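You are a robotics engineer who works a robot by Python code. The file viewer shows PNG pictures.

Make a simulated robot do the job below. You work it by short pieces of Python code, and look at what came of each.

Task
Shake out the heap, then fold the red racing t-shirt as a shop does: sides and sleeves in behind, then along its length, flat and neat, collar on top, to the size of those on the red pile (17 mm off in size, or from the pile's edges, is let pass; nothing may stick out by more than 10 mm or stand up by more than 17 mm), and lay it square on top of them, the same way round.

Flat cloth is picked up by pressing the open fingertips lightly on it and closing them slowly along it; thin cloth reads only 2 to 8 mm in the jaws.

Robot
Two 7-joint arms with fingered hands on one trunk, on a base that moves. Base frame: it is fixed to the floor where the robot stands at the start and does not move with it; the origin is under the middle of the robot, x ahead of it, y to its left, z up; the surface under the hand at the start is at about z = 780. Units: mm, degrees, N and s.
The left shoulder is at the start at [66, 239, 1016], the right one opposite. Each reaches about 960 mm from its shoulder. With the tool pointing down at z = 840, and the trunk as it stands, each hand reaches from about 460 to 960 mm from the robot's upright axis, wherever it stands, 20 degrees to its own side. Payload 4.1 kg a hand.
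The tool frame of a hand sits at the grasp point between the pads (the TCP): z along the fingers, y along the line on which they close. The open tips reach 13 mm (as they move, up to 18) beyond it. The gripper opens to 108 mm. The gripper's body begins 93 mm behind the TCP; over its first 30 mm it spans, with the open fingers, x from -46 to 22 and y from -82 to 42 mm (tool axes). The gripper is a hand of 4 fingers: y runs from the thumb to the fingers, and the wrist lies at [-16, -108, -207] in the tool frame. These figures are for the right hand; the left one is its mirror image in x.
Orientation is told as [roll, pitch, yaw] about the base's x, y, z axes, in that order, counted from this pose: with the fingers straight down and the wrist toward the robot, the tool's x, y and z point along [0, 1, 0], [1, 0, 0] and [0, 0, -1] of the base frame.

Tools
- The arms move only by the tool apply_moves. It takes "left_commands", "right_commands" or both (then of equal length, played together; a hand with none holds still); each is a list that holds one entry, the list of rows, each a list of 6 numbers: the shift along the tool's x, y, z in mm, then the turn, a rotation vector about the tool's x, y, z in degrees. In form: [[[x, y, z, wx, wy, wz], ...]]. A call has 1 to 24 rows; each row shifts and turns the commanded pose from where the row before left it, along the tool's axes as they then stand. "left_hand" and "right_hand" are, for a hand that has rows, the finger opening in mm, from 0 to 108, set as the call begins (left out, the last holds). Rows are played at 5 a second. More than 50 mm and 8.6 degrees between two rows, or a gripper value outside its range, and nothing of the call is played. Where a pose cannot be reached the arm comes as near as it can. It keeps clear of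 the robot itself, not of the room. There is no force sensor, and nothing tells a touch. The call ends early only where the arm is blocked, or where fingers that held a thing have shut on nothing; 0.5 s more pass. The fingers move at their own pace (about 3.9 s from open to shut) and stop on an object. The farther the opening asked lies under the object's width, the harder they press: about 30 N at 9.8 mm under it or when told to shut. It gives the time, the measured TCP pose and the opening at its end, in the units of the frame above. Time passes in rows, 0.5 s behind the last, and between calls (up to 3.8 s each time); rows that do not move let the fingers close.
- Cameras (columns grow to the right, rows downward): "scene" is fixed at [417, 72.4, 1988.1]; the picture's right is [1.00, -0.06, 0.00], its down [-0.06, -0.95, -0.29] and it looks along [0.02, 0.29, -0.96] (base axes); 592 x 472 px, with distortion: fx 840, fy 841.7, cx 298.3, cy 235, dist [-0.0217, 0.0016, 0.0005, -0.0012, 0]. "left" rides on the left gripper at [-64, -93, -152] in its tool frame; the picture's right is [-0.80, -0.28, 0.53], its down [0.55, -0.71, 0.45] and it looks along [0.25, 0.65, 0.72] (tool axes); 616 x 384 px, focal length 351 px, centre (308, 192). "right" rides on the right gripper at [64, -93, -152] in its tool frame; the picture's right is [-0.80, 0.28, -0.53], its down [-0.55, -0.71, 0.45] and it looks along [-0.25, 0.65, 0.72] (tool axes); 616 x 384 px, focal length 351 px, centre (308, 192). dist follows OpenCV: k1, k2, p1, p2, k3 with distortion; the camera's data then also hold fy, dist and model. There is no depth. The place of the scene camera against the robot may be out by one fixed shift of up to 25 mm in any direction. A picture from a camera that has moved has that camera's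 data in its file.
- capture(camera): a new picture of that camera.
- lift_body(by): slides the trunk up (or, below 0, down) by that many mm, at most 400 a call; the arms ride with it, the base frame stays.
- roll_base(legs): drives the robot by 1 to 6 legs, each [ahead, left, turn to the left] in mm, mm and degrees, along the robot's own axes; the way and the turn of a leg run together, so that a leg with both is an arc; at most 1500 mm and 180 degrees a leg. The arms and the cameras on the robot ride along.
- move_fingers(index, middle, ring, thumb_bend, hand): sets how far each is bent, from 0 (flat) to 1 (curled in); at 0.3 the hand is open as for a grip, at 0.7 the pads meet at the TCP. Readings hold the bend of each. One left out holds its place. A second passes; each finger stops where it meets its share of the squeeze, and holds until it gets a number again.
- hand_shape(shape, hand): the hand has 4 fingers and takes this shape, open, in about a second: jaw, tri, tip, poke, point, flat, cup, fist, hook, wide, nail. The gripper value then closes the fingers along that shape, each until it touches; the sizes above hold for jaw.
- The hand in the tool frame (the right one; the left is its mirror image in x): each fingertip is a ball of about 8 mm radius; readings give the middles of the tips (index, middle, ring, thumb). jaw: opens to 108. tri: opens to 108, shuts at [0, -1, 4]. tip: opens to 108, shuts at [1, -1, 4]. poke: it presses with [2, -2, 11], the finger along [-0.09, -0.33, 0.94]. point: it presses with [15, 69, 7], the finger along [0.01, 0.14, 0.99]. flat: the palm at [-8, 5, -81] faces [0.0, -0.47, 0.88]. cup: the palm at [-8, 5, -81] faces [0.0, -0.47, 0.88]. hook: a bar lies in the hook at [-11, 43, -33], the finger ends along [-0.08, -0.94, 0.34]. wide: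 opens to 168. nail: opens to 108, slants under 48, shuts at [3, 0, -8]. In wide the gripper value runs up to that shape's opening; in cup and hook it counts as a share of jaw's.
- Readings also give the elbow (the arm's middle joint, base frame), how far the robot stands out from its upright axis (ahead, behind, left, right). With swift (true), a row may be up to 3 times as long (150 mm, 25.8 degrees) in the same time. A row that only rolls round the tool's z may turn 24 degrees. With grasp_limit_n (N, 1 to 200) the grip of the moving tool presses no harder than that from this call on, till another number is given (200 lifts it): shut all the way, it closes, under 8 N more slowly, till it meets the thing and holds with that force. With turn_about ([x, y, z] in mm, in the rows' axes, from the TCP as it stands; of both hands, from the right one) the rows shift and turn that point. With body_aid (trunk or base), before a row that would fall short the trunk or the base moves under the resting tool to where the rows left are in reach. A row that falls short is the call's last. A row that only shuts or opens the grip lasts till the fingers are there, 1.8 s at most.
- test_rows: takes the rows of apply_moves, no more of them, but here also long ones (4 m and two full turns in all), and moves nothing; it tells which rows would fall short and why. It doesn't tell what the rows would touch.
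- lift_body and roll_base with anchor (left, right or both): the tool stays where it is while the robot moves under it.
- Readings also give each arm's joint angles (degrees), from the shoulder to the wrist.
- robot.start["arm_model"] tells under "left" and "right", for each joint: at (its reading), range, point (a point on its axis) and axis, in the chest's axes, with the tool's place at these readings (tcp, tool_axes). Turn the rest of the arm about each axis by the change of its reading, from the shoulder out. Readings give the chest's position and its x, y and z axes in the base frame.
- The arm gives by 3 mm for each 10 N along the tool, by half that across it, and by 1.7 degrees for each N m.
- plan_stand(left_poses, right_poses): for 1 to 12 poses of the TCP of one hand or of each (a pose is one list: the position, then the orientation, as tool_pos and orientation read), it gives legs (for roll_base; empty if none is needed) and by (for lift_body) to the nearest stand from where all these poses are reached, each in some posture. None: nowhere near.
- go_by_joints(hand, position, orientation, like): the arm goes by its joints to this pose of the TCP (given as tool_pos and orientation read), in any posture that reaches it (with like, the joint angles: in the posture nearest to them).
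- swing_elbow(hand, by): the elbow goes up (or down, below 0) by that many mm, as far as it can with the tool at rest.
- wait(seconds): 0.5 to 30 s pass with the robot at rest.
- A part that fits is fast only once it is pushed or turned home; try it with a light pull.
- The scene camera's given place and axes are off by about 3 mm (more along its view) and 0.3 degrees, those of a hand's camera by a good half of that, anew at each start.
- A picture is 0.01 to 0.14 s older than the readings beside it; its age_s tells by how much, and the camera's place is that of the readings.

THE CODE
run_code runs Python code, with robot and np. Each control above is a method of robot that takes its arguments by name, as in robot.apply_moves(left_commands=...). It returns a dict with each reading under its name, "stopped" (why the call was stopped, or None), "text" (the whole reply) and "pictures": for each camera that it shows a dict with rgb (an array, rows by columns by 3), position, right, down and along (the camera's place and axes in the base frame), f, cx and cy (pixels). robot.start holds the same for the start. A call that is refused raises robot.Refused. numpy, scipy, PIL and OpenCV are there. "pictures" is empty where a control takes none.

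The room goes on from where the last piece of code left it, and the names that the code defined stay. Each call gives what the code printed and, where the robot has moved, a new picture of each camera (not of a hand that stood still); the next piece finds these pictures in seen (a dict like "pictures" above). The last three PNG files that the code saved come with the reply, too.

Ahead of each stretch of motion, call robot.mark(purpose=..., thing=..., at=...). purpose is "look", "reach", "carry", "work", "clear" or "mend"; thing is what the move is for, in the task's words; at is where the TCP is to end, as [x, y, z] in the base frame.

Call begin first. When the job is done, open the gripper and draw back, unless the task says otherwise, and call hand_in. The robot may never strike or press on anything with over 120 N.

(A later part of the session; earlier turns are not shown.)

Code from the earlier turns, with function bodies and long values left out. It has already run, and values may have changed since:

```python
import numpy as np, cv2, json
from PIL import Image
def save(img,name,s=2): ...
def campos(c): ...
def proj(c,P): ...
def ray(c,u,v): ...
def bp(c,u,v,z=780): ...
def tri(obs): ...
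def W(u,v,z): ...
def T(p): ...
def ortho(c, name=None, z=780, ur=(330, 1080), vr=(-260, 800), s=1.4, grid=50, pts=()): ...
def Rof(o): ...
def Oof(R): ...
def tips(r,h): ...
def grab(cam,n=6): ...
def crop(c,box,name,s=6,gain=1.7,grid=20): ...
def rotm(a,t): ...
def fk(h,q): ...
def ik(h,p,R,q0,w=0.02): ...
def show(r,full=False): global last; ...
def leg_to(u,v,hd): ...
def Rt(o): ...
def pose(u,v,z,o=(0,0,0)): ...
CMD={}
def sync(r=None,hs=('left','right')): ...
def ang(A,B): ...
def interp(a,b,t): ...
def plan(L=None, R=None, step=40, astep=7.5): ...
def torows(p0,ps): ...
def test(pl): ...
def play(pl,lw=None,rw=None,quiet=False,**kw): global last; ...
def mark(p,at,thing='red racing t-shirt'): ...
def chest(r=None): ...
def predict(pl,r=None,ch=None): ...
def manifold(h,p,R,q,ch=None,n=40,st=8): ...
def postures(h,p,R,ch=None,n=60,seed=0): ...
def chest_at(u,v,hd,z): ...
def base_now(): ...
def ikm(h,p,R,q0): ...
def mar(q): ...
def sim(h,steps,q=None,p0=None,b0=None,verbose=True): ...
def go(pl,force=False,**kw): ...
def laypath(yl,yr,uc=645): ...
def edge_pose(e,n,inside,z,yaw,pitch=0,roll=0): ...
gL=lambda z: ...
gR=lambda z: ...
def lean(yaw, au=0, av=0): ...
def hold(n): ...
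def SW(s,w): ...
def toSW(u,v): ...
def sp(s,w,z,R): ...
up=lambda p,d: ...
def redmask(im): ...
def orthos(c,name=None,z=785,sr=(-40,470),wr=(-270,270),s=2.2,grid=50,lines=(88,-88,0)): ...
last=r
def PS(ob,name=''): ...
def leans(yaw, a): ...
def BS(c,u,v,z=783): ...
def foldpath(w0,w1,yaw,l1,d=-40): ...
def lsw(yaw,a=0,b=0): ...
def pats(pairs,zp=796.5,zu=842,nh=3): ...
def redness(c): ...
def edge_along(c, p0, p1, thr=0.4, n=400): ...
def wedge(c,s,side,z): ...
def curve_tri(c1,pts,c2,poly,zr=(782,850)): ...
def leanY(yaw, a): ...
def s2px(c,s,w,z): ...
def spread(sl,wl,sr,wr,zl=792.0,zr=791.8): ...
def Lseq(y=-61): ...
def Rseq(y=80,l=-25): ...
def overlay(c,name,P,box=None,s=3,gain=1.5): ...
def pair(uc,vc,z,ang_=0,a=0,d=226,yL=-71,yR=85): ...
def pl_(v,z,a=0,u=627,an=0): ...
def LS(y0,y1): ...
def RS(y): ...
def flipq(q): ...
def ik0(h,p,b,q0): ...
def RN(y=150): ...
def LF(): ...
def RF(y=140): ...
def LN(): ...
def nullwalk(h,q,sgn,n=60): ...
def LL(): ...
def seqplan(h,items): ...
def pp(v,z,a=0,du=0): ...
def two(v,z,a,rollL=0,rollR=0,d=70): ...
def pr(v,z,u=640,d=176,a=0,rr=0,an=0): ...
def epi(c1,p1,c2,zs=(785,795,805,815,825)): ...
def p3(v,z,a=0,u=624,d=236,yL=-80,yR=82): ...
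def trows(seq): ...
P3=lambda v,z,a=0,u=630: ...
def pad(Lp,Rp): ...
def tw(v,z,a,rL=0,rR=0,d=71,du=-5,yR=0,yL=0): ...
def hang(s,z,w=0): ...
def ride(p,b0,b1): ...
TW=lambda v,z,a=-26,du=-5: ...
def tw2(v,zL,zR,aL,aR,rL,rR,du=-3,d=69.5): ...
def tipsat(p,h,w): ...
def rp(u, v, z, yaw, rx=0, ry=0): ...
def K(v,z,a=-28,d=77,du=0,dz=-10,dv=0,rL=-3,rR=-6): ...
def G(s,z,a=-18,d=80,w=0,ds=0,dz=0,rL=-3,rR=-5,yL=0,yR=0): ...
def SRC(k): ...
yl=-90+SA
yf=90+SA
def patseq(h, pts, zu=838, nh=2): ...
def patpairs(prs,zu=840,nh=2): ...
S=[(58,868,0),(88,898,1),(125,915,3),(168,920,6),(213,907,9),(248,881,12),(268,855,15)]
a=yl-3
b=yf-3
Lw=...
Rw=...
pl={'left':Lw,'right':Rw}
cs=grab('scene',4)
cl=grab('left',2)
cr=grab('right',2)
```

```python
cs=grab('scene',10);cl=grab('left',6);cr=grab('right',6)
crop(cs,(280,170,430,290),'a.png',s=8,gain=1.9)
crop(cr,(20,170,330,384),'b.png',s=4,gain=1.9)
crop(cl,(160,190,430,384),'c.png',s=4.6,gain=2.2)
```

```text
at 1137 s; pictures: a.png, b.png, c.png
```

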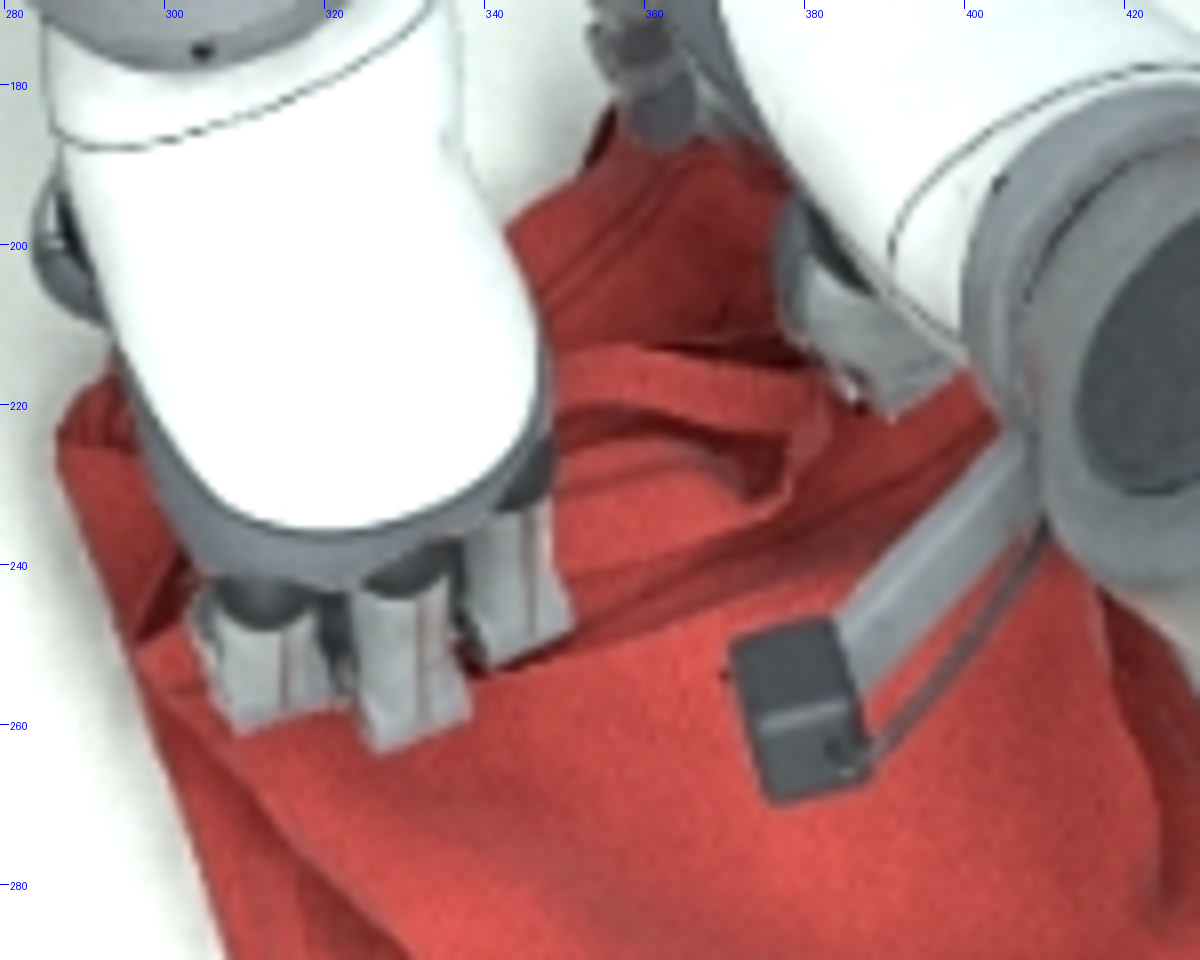

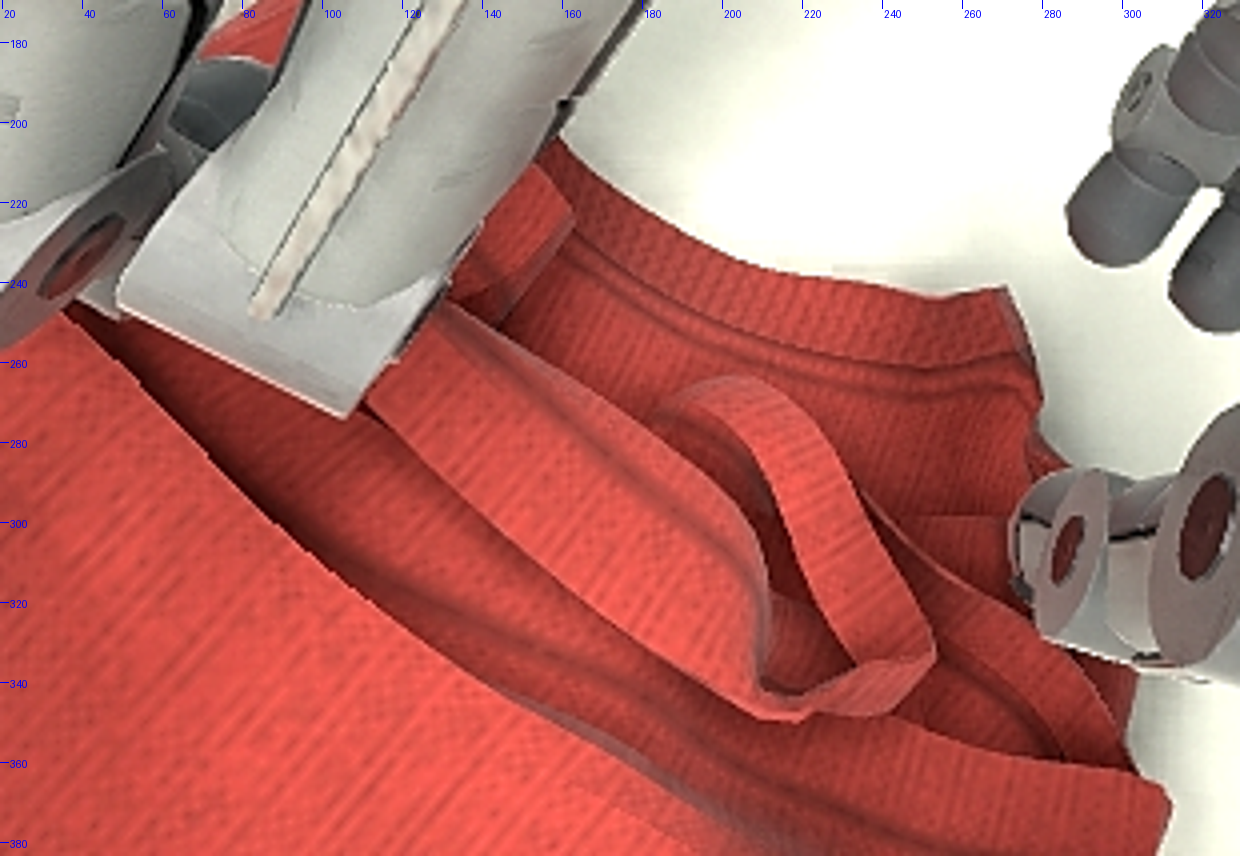

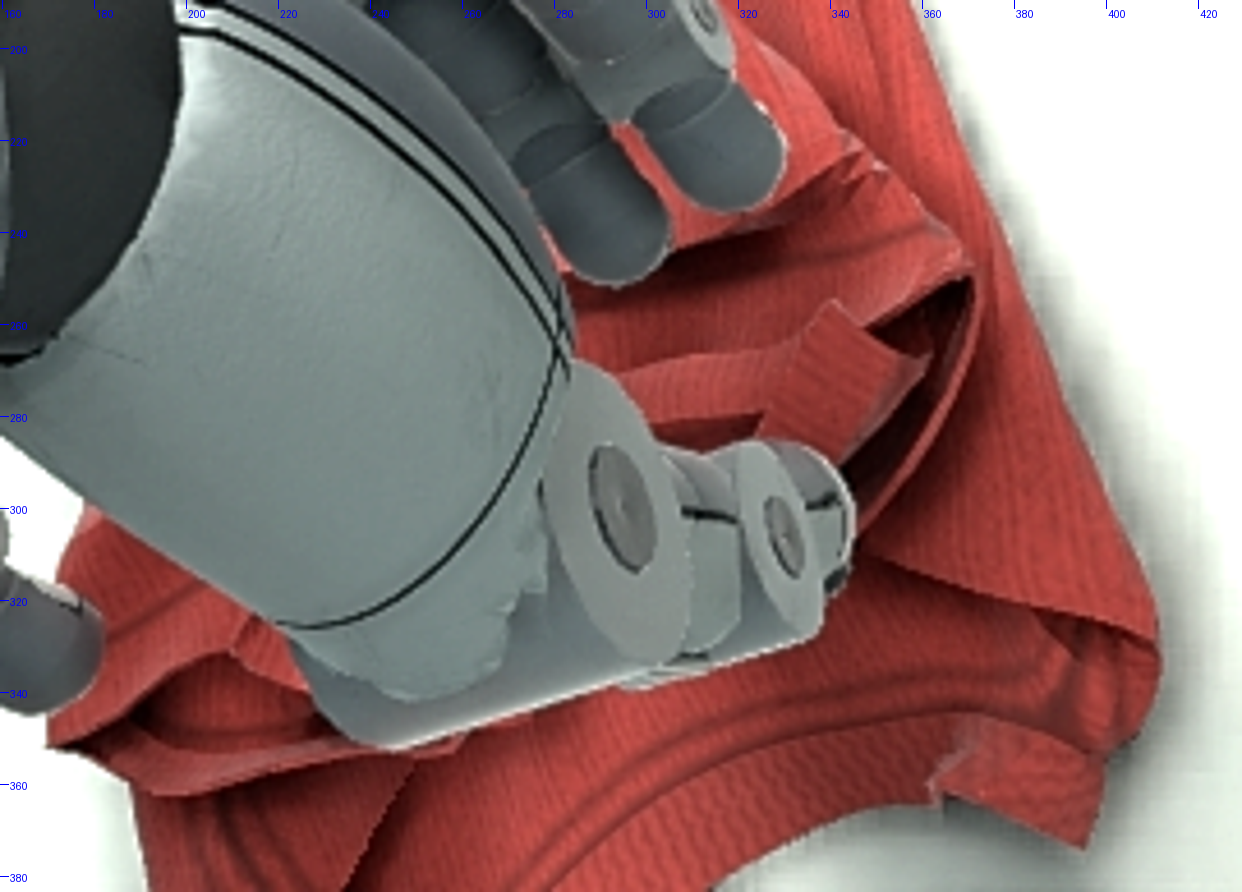

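```python
PS([(cr,215,348),(cs,377.5,231)],'turned corner')
PS([(cr,252,333),(cs,382,219)],'loop far')
PS([(cr,203,264),(cs,355,213)],'loop front')
PS([(cr,312,370),(cl,170,352)],'far hem corner')
PS([(cl,370,249),(cs,296.5,250)],'near hem corner')
PS([(cr,271,241),(cs,356,183)],'far tip')
for p in [(60,268),(100,310),(150,348),(130,290),(160,265)]:
    print(p);epi(cr,p,cs,zs=(800,810,820,830))
print([BS(cl,396,373,z) for z in (785,795)],[BS(cl,411,330,z) for z in (785,795)],[BS(cl,341,255,z) for z in (805,815,825)])
```

```text
turned corner [312.7  34.8] [663.4 186.1 800.6] [[0.9, 1.1], [-0.5, 0.0]]
loop far [321.6  46.2] [674.3 195.6 817.6] [[0.4, 0.7], [-0.2, -0.0]]
loop front [346.9  10.8] [637.6 219.  818. ] [[9.4, 1.7], [-2.7, 2.4]]
far hem corner [318.1  89.3] [717.5 194.3 814. ] [[-1.1, 0.2], [-0.8, 0.5]]
near hem corner [340.1 -86.6] [540.7 207.1 815.3] [[-0.6, 0.4], [-0.2, 0.2]]
far tip [392.2  44.1] [668.5 266.  804.9] [[-0.4, -0.2], [0.2, -0.1]]
(60, 268)
   [574. 188. 800.] [323. 255.]
   [576. 184. 810.] [325. 255.]
   [578. 180. 820.] [327. 255.]
   [579. 177. 830.] [330. 255.]
(100, 310)
   [601. 178. 800.] [342. 253.]
   [602. 175. 810.] [343. 253.]
   [602. 172. 820.] [345. 253.]
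   [602. 169. 830.] [346. 253.]
(150, 348)
   [632. 173. 800.] [362. 248.]
   [630. 170. 810.] [363. 248.]
   [629. 167. 820.] [363. 248.]
   [628. 164. 830.] [364. 248.]
(130, 290)
   [608. 193. 800.] [341. 242.]
   [608. 190. 810.] [343. 243.]
   [608. 186. 820.] [344. 243.]
   [608. 182. 830.] [346. 243.]
(160, 265)
   [614. 213. 800.] [339. 229.]
   [613. 208. 810.] [340. 230.]
   [613. 204. 820.] [342. 231.]
   [613. 199. 830.] [344. 232.]
[array([402., -56.]), array([403., -59.])] [array([386., -78.]), array([388., -80.])] [array([328., -66.]), array([332., -69.]), array([337., -71.])]
at 1137 s; pictures: none, as the robot has not moved
```

```python
import os
fs=sorted(os.listdir('pics'));print(len(fs),fs[:10],fs[-10:])
```

```text
5140 ['000_left.json', '000_left.png', '000_right.json', '000_right.png', '000_scene.json', '000_scene.png', '001_left.json', '001_left.png', '001_right.json', '001_right.png'] ['995_scene.json', '995_scene.png', '996_right.json', '996_right.png', '997_right.json', '997_right.png', '998_left.json', '998_left.png', '999_left.json', '999_left.png']
at 1137 s; pictures: none, as the robot has not moved
```

```python
import json,re
js=sorted([f for f in fs if f.endswith('_right.json')],key=lambda f:int(f.split('_')[0]))
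print(json.load(open('pics/'+js[-1])))
prev=None;lst=[]
for f in js[-330:]:
    d=json.load(open('pics/'+f));p=T(np.array(d['position'])).round(0)
    if prev is None or np.linalg.norm(p-prev)>1.5: lst.append((f.split('_')[0],p.tolist()))
    prev=p
print(lst)
```

```text
{'position': [520.4, 334.4, 999.4], 'right': [0.6572, 0.5059, 0.5587], 'down': [0.7528, -0.4057, -0.5183], 'along': [-0.0355, 0.7612, -0.6475], 'f': 351.2, 'cx': 308.0, 'cy': 192.0, 'age_s': 0.087}
[('1522', [625.0, 186.0, 1019.0]), ('1540', [642.0, 53.0, 1000.0]), ('1554', [657.0, 94.0, 1021.0]), ('1579', [727.0, 133.0, 976.0]), ('1592', [730.0, 130.0, 1016.0]), ('1603', [670.0, 165.0, 1000.0]), ('1617', [665.0, 161.0, 1005.0]), ('1632', [670.0, -74.0, 1414.0]), ('1643', [664.0, 56.0, 1038.0]), ('1654', [670.0, 181.0, 952.0]), ('1668', [552.0, -209.0, 992.0]), ('1682', [561.0, -176.0, 962.0]), ('1704', [532.0, -185.0, 961.0]), ('1746', [521.0, -202.0, 959.0]), ('1771', [668.0, -182.0, 940.0]), ('1782', [674.0, -183.0, 942.0]), ('1793', [697.0, -181.0, 1022.0]), ('1816', [807.0, -153.0, 989.0]), ('1830', [800.0, -164.0, 965.0]), ('1841', [688.0, -176.0, 984.0]), ('1852', [671.0, -181.0, 981.0]), ('1896', [671.0, -190.0, 979.0]), ('1912', [701.0, -220.0, 1021.0]), ('1928', [619.0, -203.0, 988.0]), ('1942', [617.0, -187.0, 984.0]), ('1953', [601.0, 101.0, 1024.0]), ('1964', [599.0, 137.0, 994.0]), ('1975', [594.0, 113.0, 1000.0]), ('1994', [621.0, 45.0, 954.0]), ('2005', [593.0, 147.0, 1001.0]), ('2019', [580.0, -36.0, 993.0]), ('2032', [604.0, 147.0, 1000.0]), ('2046', [605.0, 126.0, 1001.0]), ('2057', [596.0, -29.0, 1153.0]), ('2068', [744.0, 230.0, 1155.0]), ('2096', [822.0, 360.0, 1041.0]), ('2108', [814.0, 249.0, 952.0]), ('2120', [814.0, 232.0, 945.0]), ('2133', [813.0, 242.0, 960.0]), ('2148', [831.0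, 245.0, 1019.0]), ('2171', [825.0, 256.0, 1077.0]), ('2204', [818.0, 231.0, 1022.0]), ('2217', [823.0, 220.0, 1029.0]), ('2230', [821.0, 252.0, 1082.0]), ('2245', [816.0, 366.0, 1024.0]), ('2260', [817.0, 396.0, 1024.0]), ('2275', [821.0, 266.0, 1098.0]), ('2313', [832.0, 185.0, 1058.0]), ('2329', [836.0, 231.0, 953.0]), ('2340', [843.0, 228.0, 995.0]), ('2352', [851.0, 315.0, 1138.0]), ('2366', [844.0, 245.0, 1298.0]), ('2403', [788.0, -86.0, 1347.0]), ('2410', [720.0, -273.0, 1309.0]), ('2427', [748.0, 148.0, 956.0]), ('2436', [688.0, -199.0, 999.0]), ('2449', [574.0, -193.0, 956.0]), ('2493', [587.0, -203.0, 974.0]), ('2503', [696.0, -203.0, 945.0]), ('2516', [724.0, -206.0, 939.0]), ('2531', [743.0, -210.0, 1023.0]), ('2541', [835.0, -190.0, 990.0]), ('2558', [802.0, -195.0, 971.0]), ('2581', [811.0, -191.0, 970.0]), ('2612', [740.0, -201.0, 980.0]), ('2629', [700.0, -209.0, 979.0]), ('2645', [717.0, -204.0, 1019.0]), ('2662', [643.0, -95.0, 984.0]), ('2678', [648.0, -213.0, 984.0]), ('2693', [644.0, -183.0, 983.0]), ('2704', [612.0, 92.0, 1025.0]), ('2715', [608.0, 140.0, 995.0]), ('2728', [608.0, 115.0, 999.0])]
at 1137 s; pictures: none, as the robot has not moved
```

```python
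def near(n,cam):
    c_=[int(f.split('_')[0]) for f in fs if f.endswith(f'_{cam}.png')]
    k=min([x for x in c_ if x>=n-2],key=lambda x:abs(x-n));return np.array(Image.open(f'pics/{k:03d}_{cam}.png').convert('RGB'))
def sheet(ns,name,g=1.6):
    rows=[np.hstack([near(n,'left'),near(n,'right')]) for n in ns]
    Image.fromarray(np.clip(np.vstack(rows)*g,0,255).astype(np.uint8)).save(name)
sheet([2032,2046,2057],'a.png');sheet([2108,2120,2133],'b.png');sheet([2148,2171,2329],'c.png')
```

```text
at 1137 s; pictures: a.png, b.png, c.png
```

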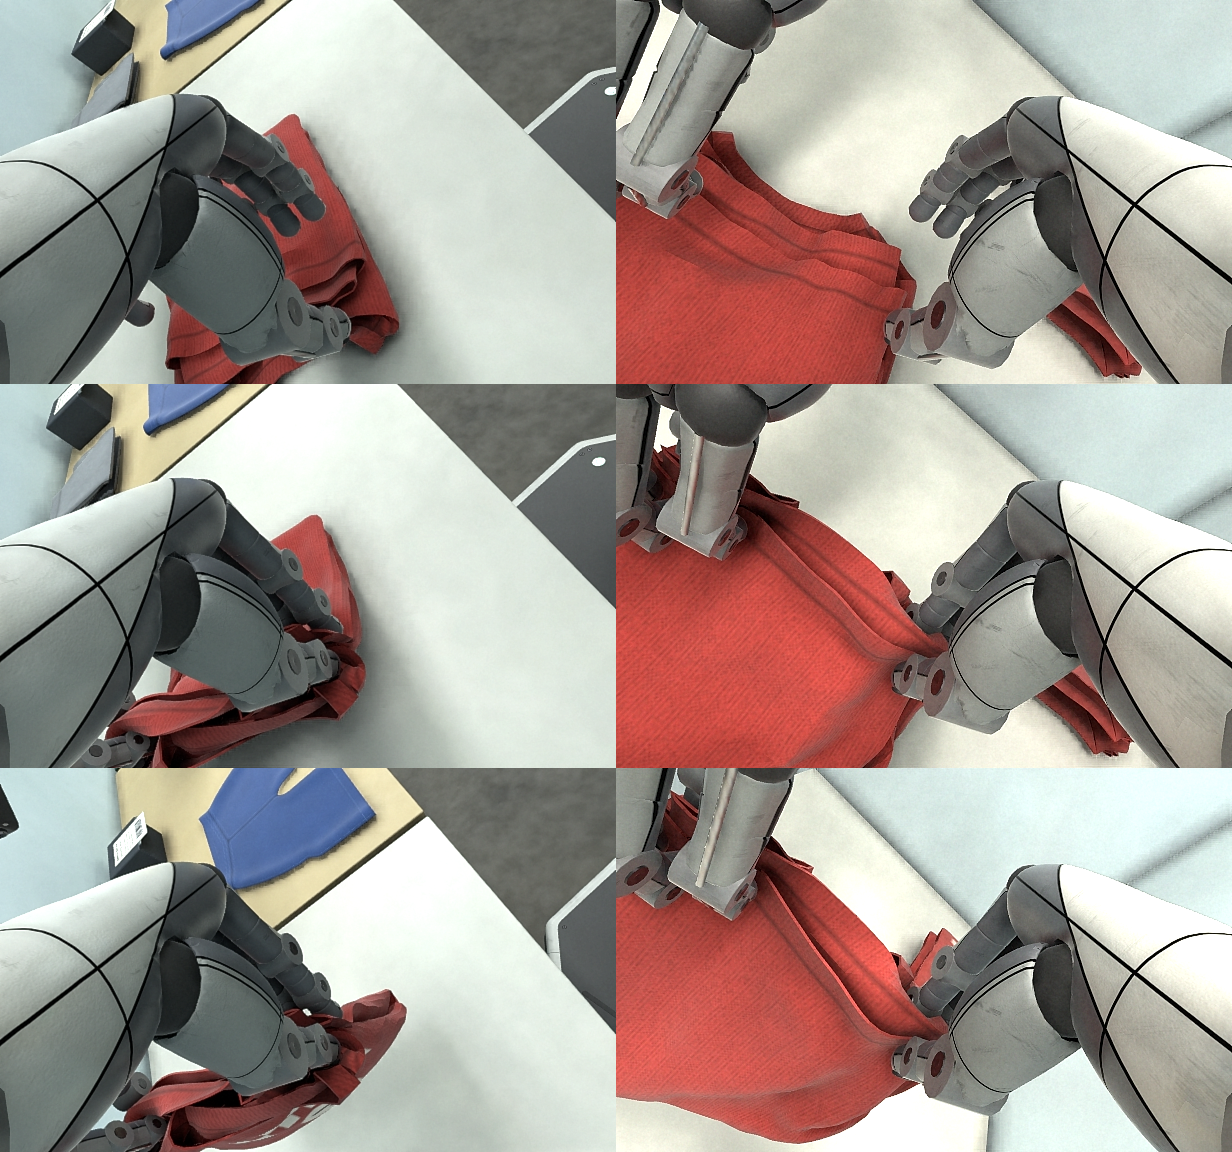

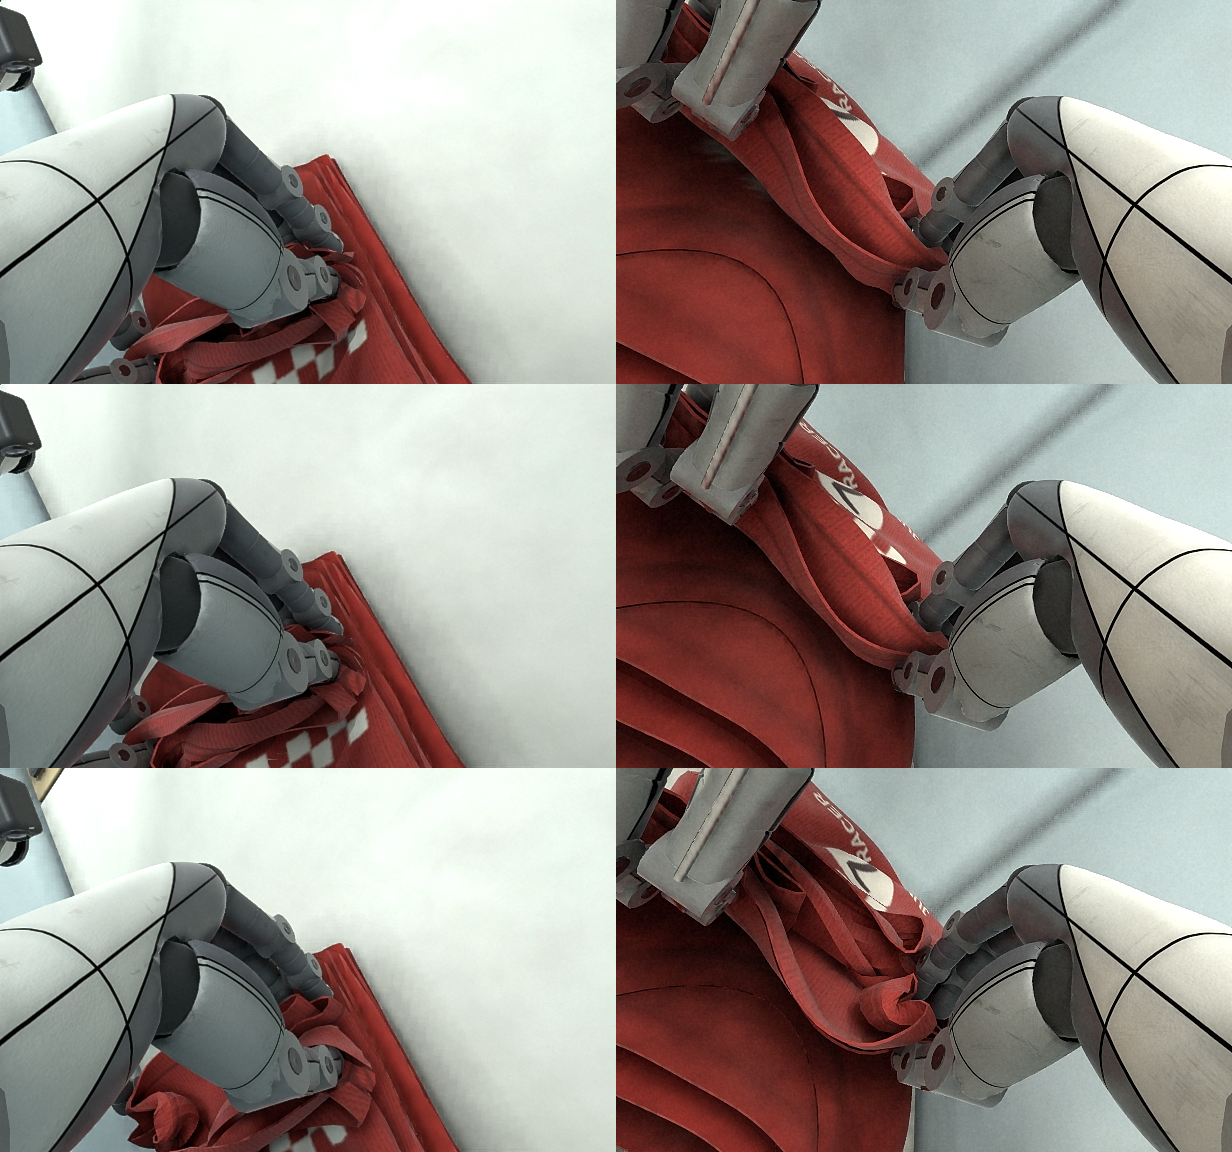

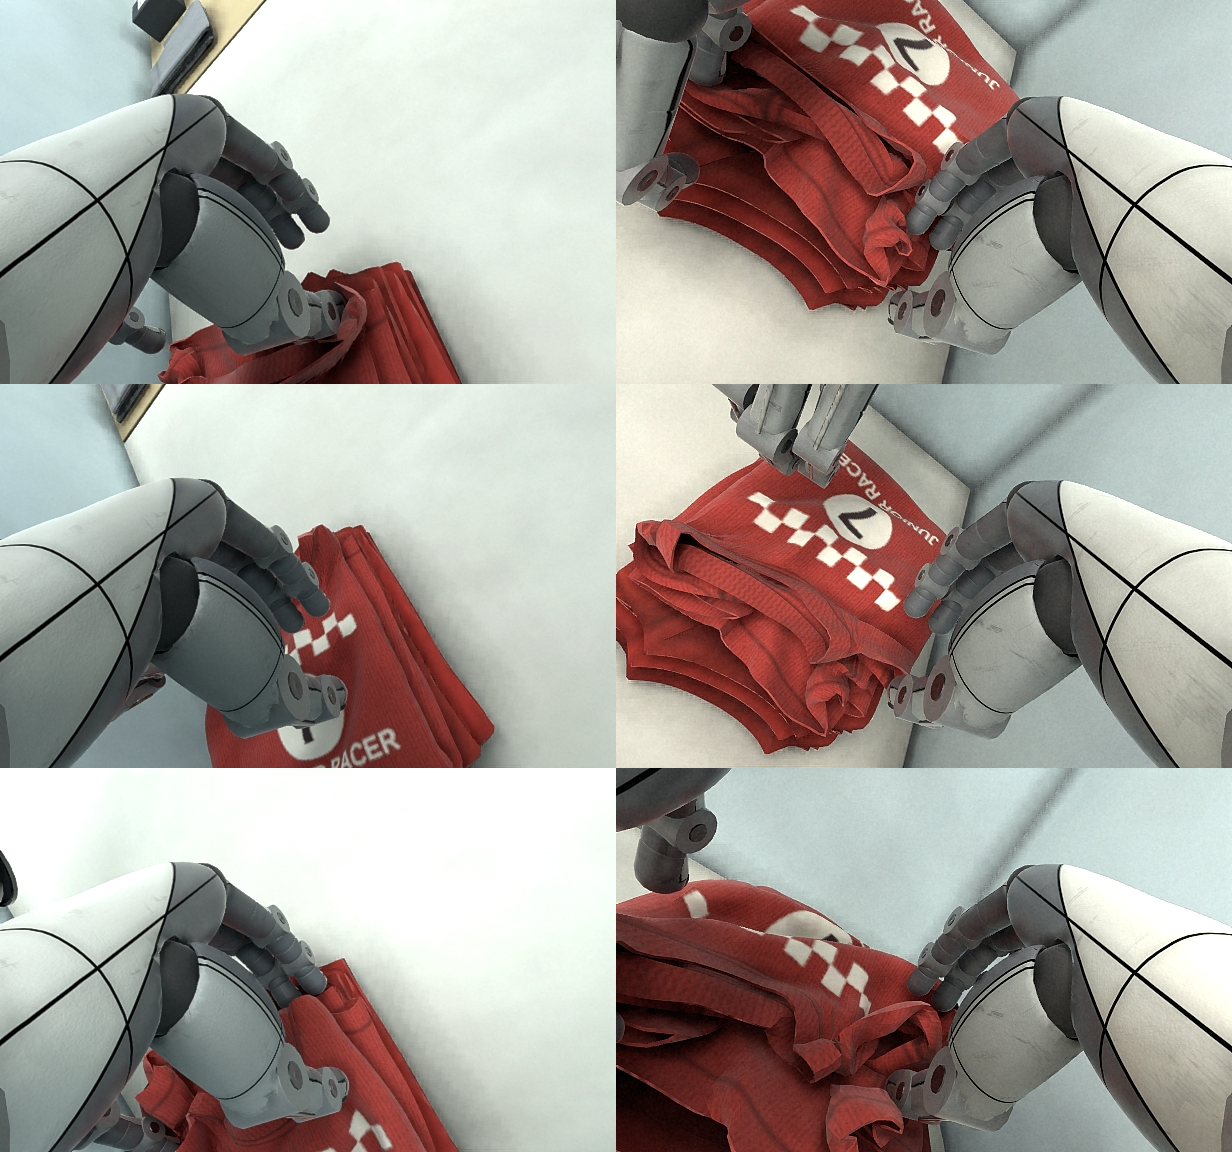

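```python
PRs=sp(208,-8,798.5,lsw(yf,-5,3))
A=sp(342,-12,816,lsw(yl,-9,2));B=sp(368,-12,814,lsw(yl,-9,2));C=sp(393,-12,811,lsw(yl,-9,2))
Rp=seqplan('right',[(sp(255,38,860,lsw(yf,-6,1)),33),(up(PRs,48),32),(up(PRs,14),17),(PRs,6)])
Lp=seqplan('left',[(sp(350,-60,858,lsw(yl,-6,0)),3),(up(A,36),14),(up(A,14),11),(A,7)])
print(len(Lp),len(Rp))
pl=pad(Lp,Rp)
sv=dict(CMD);CMD.update({h:pl[h][-1] for h in pl})
Lp=seqplan('left',[(B,7),(C,7),(up(C,14),14),(sp(385,-30,856,lsw(yl,-3,0)),18)])
CMD.update(sv)
pl={'left':pl['left']+Lp,'right':pl['right']+[PRs]*len(Lp)}
predict(pl)
mark('work',C)
r=go(pl,lw=30,rw=24)
cs=grab('scene',4);cl=grab('left',3);cr=grab('right',3)
print(orthos(cs,'a.png',z=797,sr=(80,480),wr=(-150,200),s=3,lines=(83,-96,-7)))
crop(cr,(0,0,440,384),'b.png',s=2.7,gain=1.7)
crop(cl,(100,60,520,384),'c.png',s=2.8,gain=2.0)
```

```text
11 11
left q [ 67.  56. -91.  93. -62.  42. 112.] elbow [ 391.  574. 1194.] vmax 574.0 zmin 1178.0 err 0.0
right q [  69.   47. -106.   91.  -44.   18.  110.] elbow [ 582. -317. 1171.] vmax -221.0 zmin 1171.0 err 0.0
t=1142.4 stopped=None
 left: uvz=[595.2 255.  854.1] rpy_t=[  0.1   3.  -86.9] w=30.2 q=[67.1, 56.2, -90.5, 92.9, -62.8, 42.2, 112.7] el=[ 388.  574. 1194.]
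 right: uvz=[626.3  78.4 799.5] rpy_t=[ 3.  -5.2 92.8] w=24.5 q=[69.4, 47.8, -106.0, 91.5, -43.2, 17.5, 109.6] el=[ 579. -319. 1175.]
 base uv=[96. 39.] hd=10.3 chest z=1235.0
 err {'left': [0.3, 0.1, -1.9], 'right': [0.1, -0.9, 1.0]}
{190: (-105, 80), 220: (-103, 82), 250: (-99, 83), 280: (-97, 85), 310: (-92, 92), 340: (-86, 91), 370: (-82, 85)}
at 1142 s; pictures: scene, right, left, a.png, b.png, c.png
```

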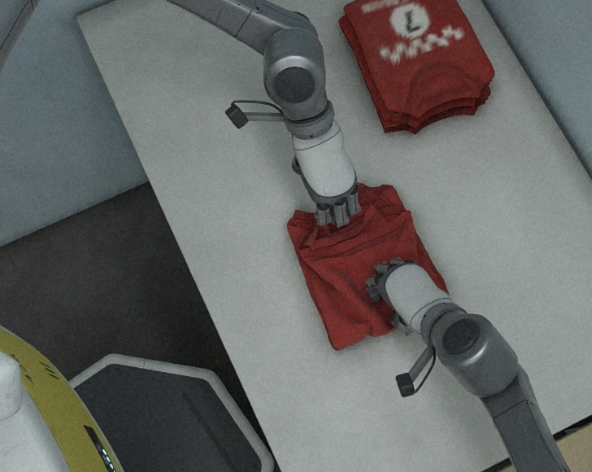

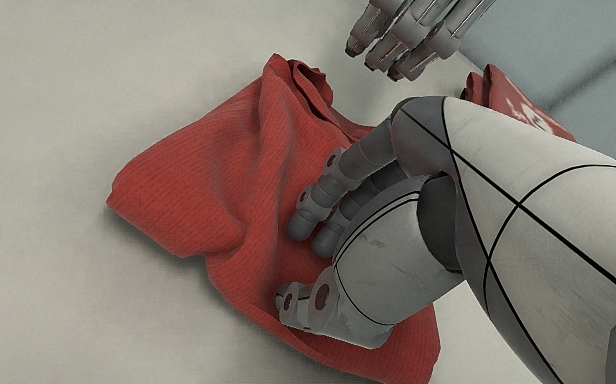

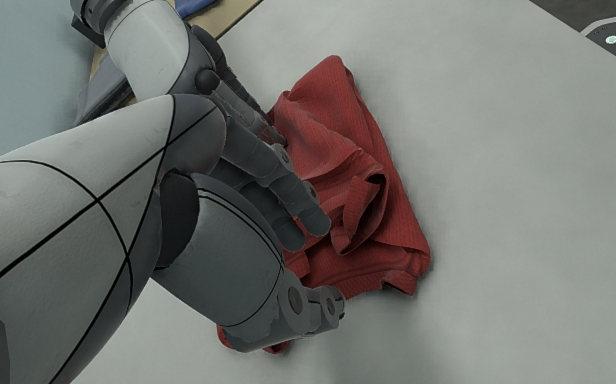

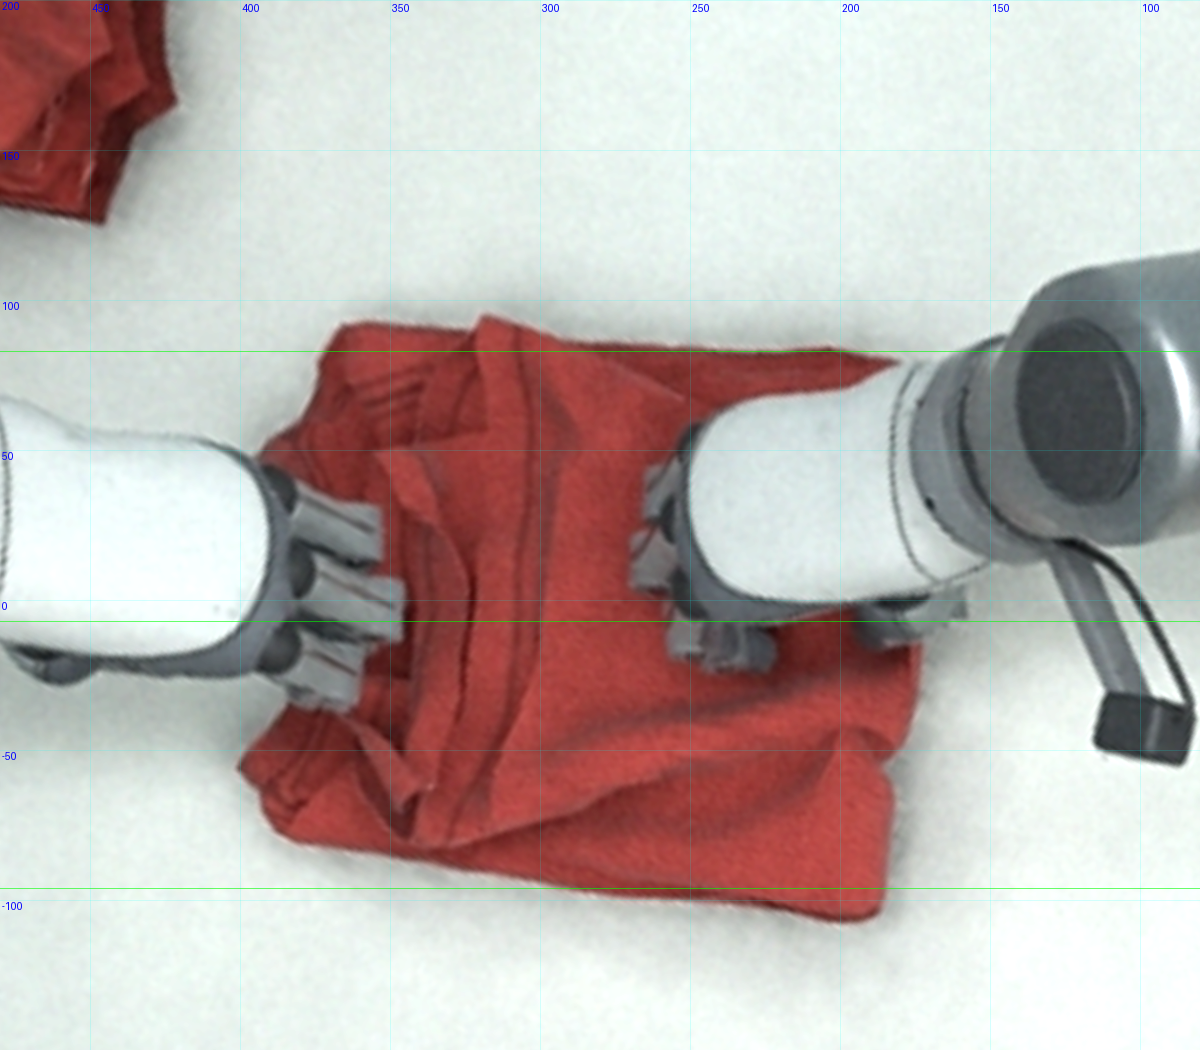

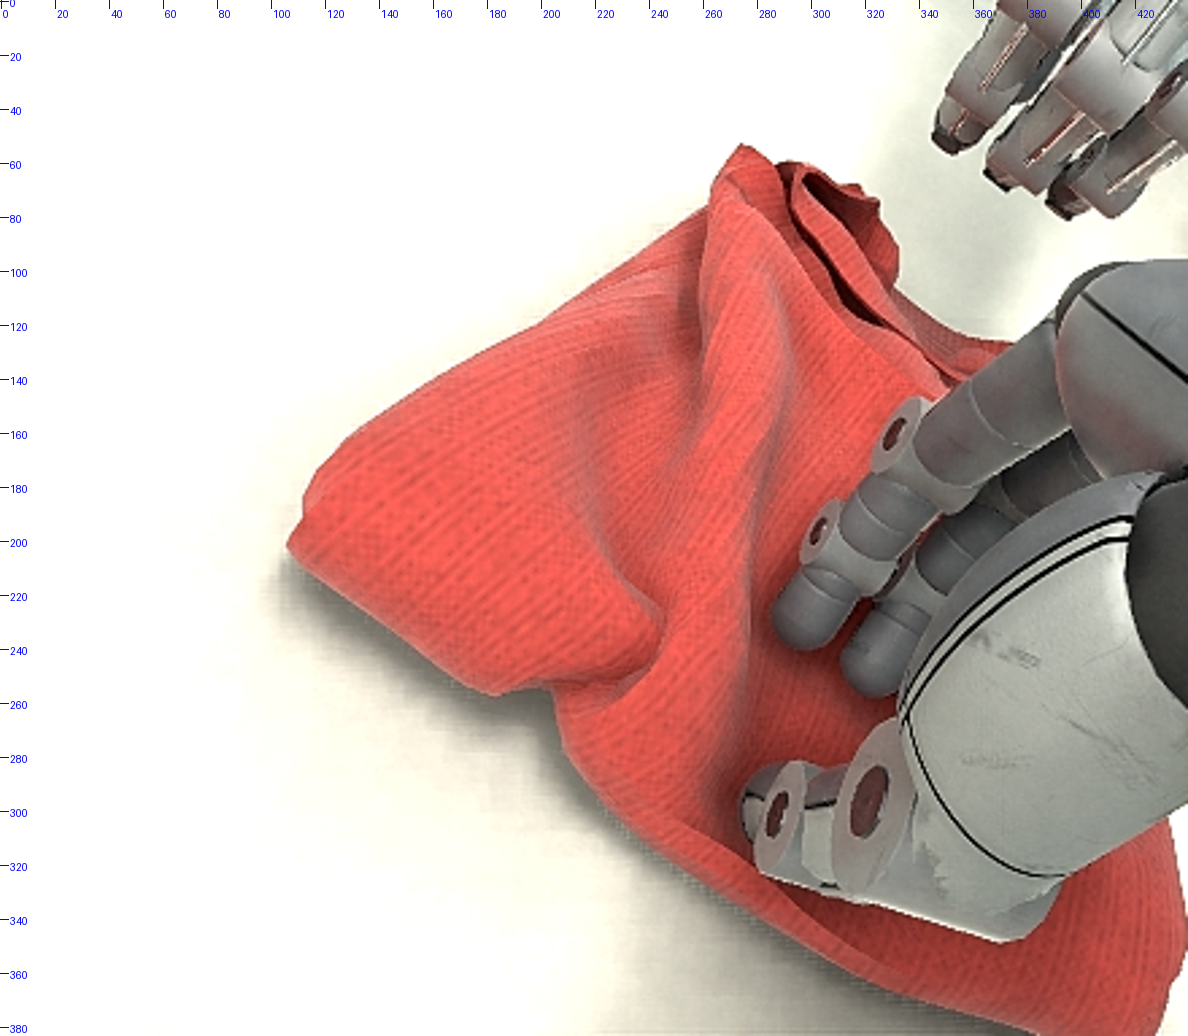

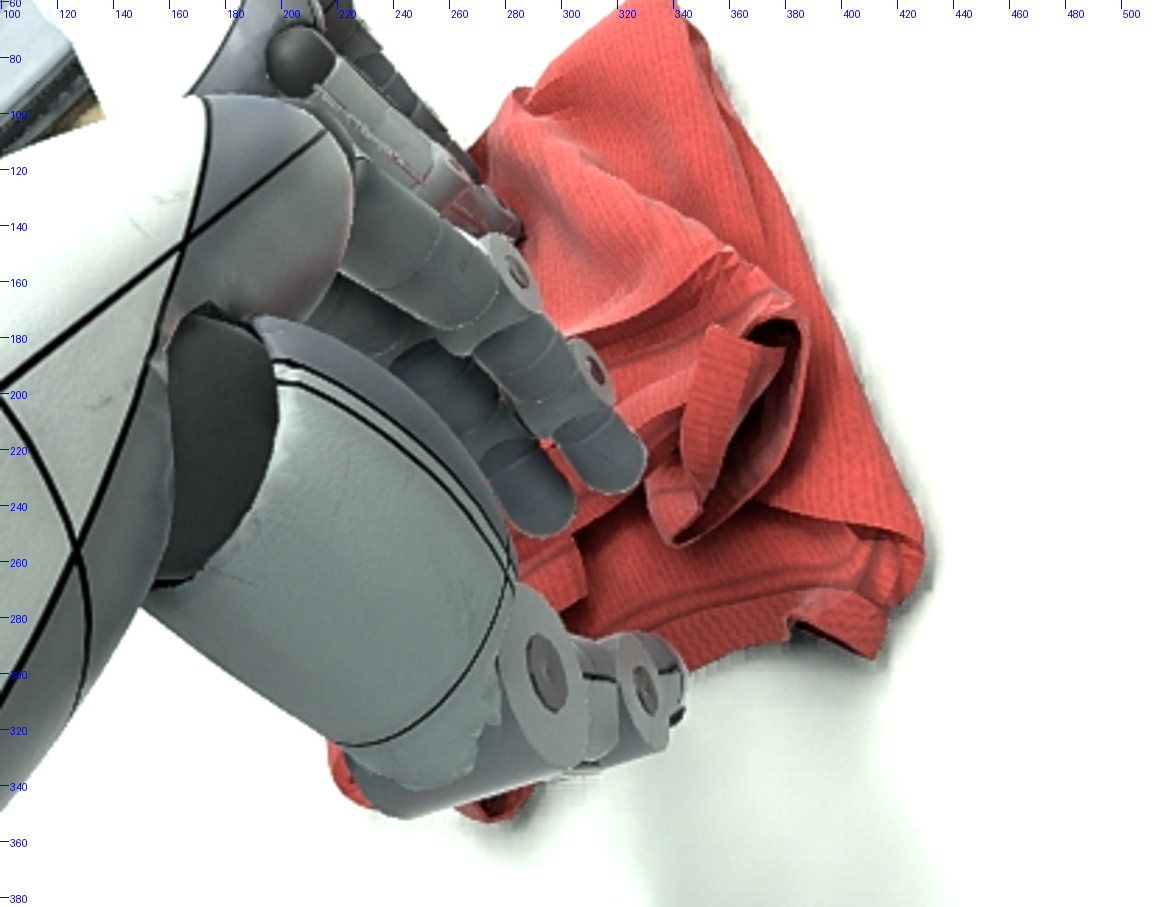

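```python
cs=grab('scene',10);cl=grab('left',6);cr=grab('right',4)
show(last)
crop(cs,(280,170,430,290),'a.png',s=8,gain=1.9)
crop(cl,(200,130,440,370),'c.png',s=4.8,gain=2.2)
crop(cr,(240,30,400,160),'b.png',s=6,gain=1.8)
```

```text
t=1142.4 stopped=None
 left: uvz=[595.2 255.  854.1] rpy_t=[  0.1   3.  -86.9] w=30.2 q=[67.1, 56.2, -90.5, 92.9, -62.8, 42.2, 112.7] el=[ 388.  574. 1194.]
 right: uvz=[626.3  78.4 799.5] rpy_t=[ 3.  -5.2 92.8] w=24.5 q=[69.4, 47.8, -106.0, 91.5, -43.2, 17.5, 109.6] el=[ 579. -319. 1175.]
 base uv=[96. 39.] hd=10.3 chest z=1235.0
at 1142 s; pictures: a.png, c.png, b.png
```

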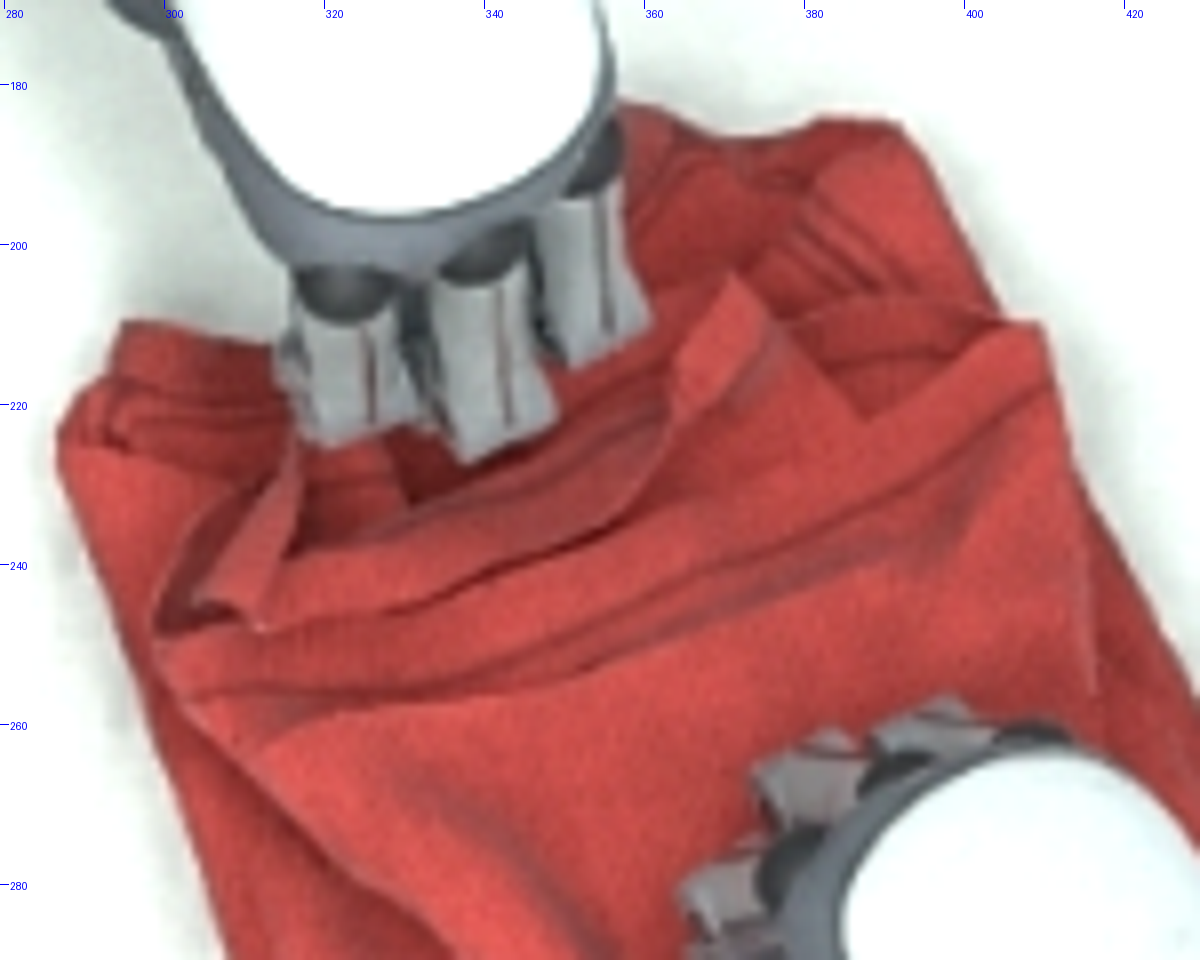

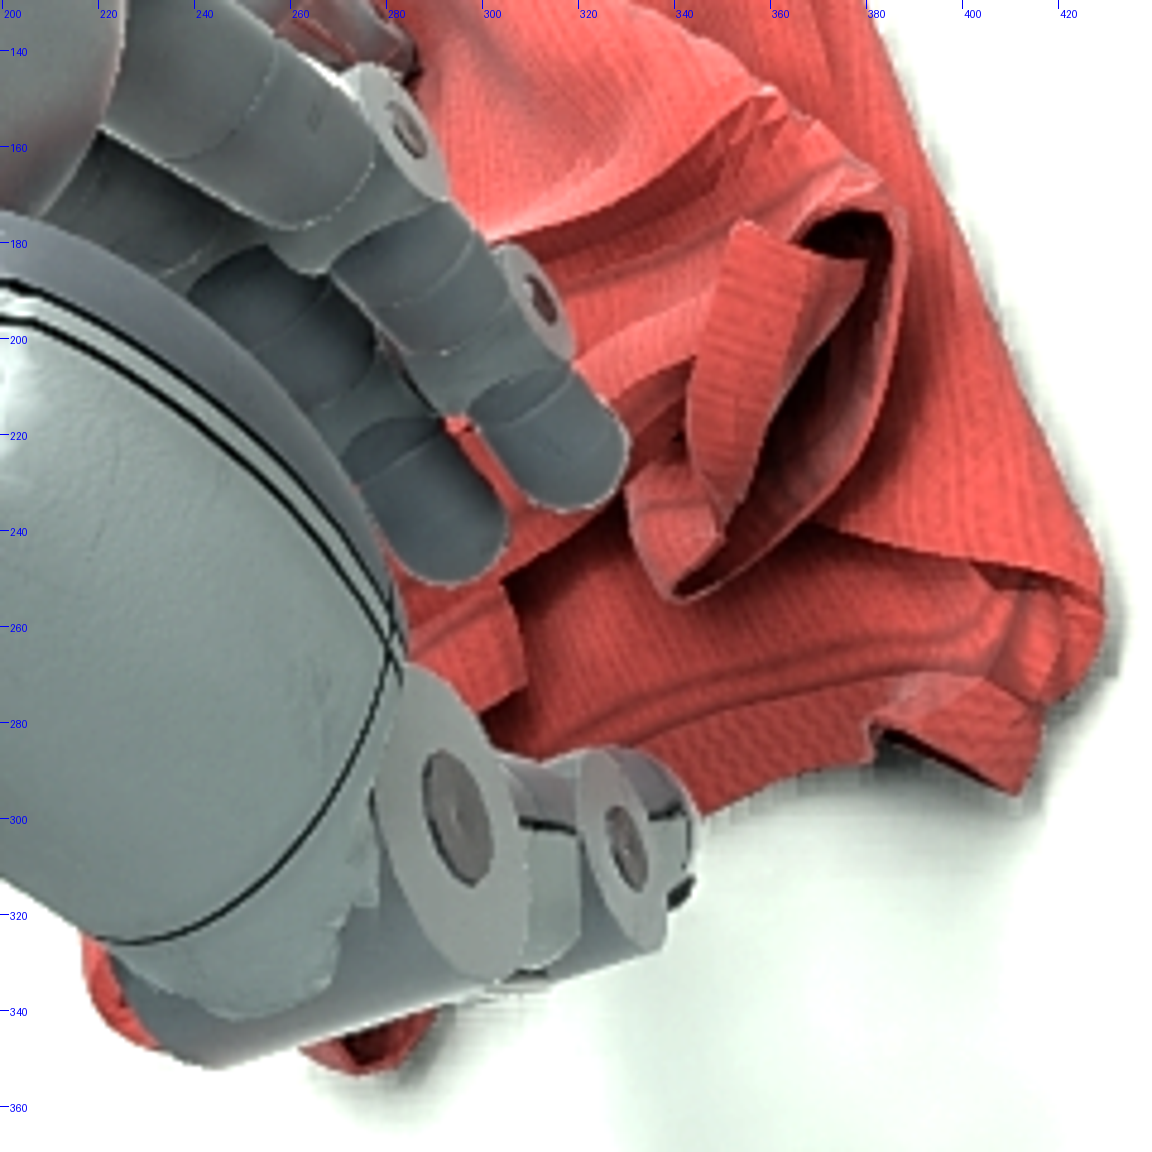

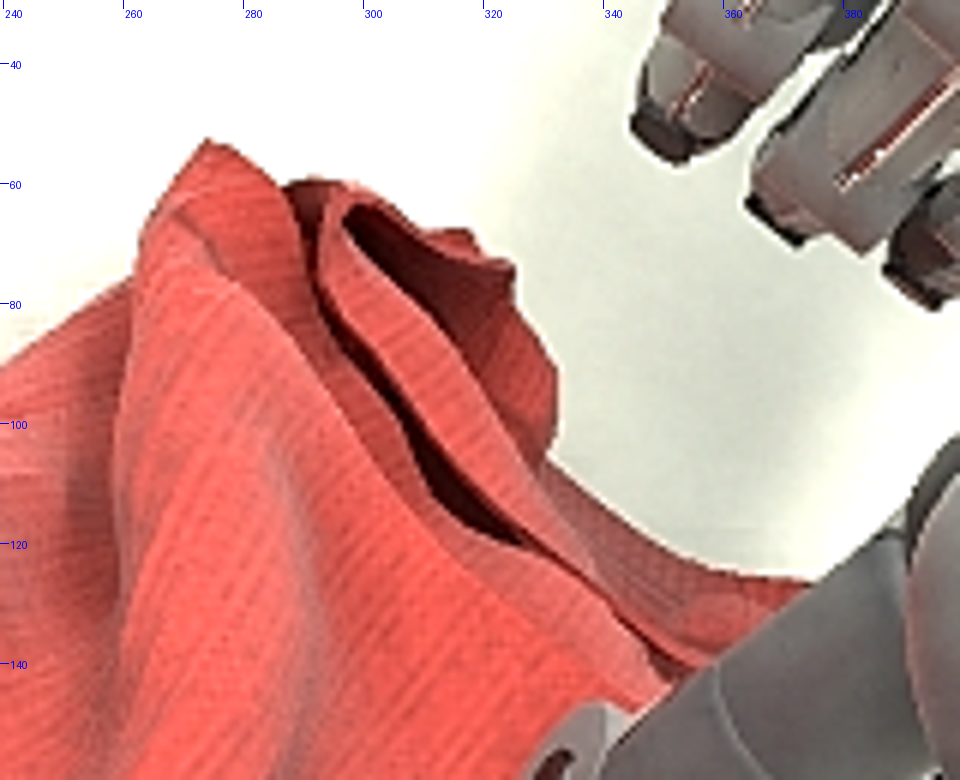

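```python
PS([(cl,352,176),(cs,311.5,248.5),(cr,296,66)],'turned corner')
PS([(cl,379,184),(cs,303.5,244.5)],'kink')
PS([(cl,340,254),(cs,316.5,223)],'loop tip')
PS([(cl,412,295),(cs,295,210)],'near collar tip')
PS([(cl,429,254),(cs,286.5,224)],'near shoulder')
PS([(cl,402,247),(cs,296,225.5)],'flap edge')
PS([(cl,383,172),(cs,299,250),(cr,275,53)],'hem corner')
PS([(cl,358,149),(cs,312,263),(cr,268,66)],'ridge')
PS([(cl,304,250),(cs,328.5,226)],'cuff')
PS([(cl,277,353),(cs,357,182)],'far tip')
PS([(cl,217,330),(cs,392,185)],'far shoulder')
PS([(cr,107,201),(cs,334,349)],'near fold corner')
print(tipsat(CMD['left'],'left',30))
```

```text
turned corner [329.3 -66.1] [561.8 197.3 825.8] [[1.4, -0.8], [0.8, -0.5], [-0.4, -0.2]]
kink [341.6 -75.3] [551.9 209.2 819.4] [[-2.1, 1.0], [-0.9, 0.4]]
loop tip [364.7 -35.5] [590.5 234.4 810.5] [[5.6, -4.0], [2.3, -2.0]]
near collar tip [403.1 -55.4] [568.6 271.7 788.3] [[-0.9, 0.4], [-0.3, 0.2]]
near shoulder [388.2 -77.8] [547.  255.6 794. ] [[-0.8, 0.3], [-0.3, 0.1]]
flap edge [377.8 -66.8] [558.5 245.8 799.4] [[-0.1, -0.0], [0.0, 0.0]]
hem corner [336.9 -83.2] [544.3 204.1 820.7] [[0.4, 0.1], [0.4, -0.1], [-0.3, -0.4]]
ridge [310.7 -78.3] [550.5 178.1 823.9] [[0.8, -1.6], [-0.9, 0.2], [3.1, 2.4]]
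cuff [351.8 -20. ] [606.6 222.3 818.8] [[9.7, -7.8], [4.0, -4.1]]
far tip [395.6  47.5] [671.7 269.6 792.4] [[-1.6, 1.8], [-0.5, 0.9]]
far shoulder [362.4  88.1] [714.  238.5 803.4] [[-2.5, 2.8], [-0.7, 1.6]]
near fold corner [ 191.3 -105.2] [530.   57.6 787.9] [[-0.2, 0.0], [0.1, -0.1]]
[[587. 232. 851.]
 [606. 233. 851.]
 [624. 233. 855.]
 [595. 278. 855.]]
at 1142 s; pictures: none, as the robot has not moved
```

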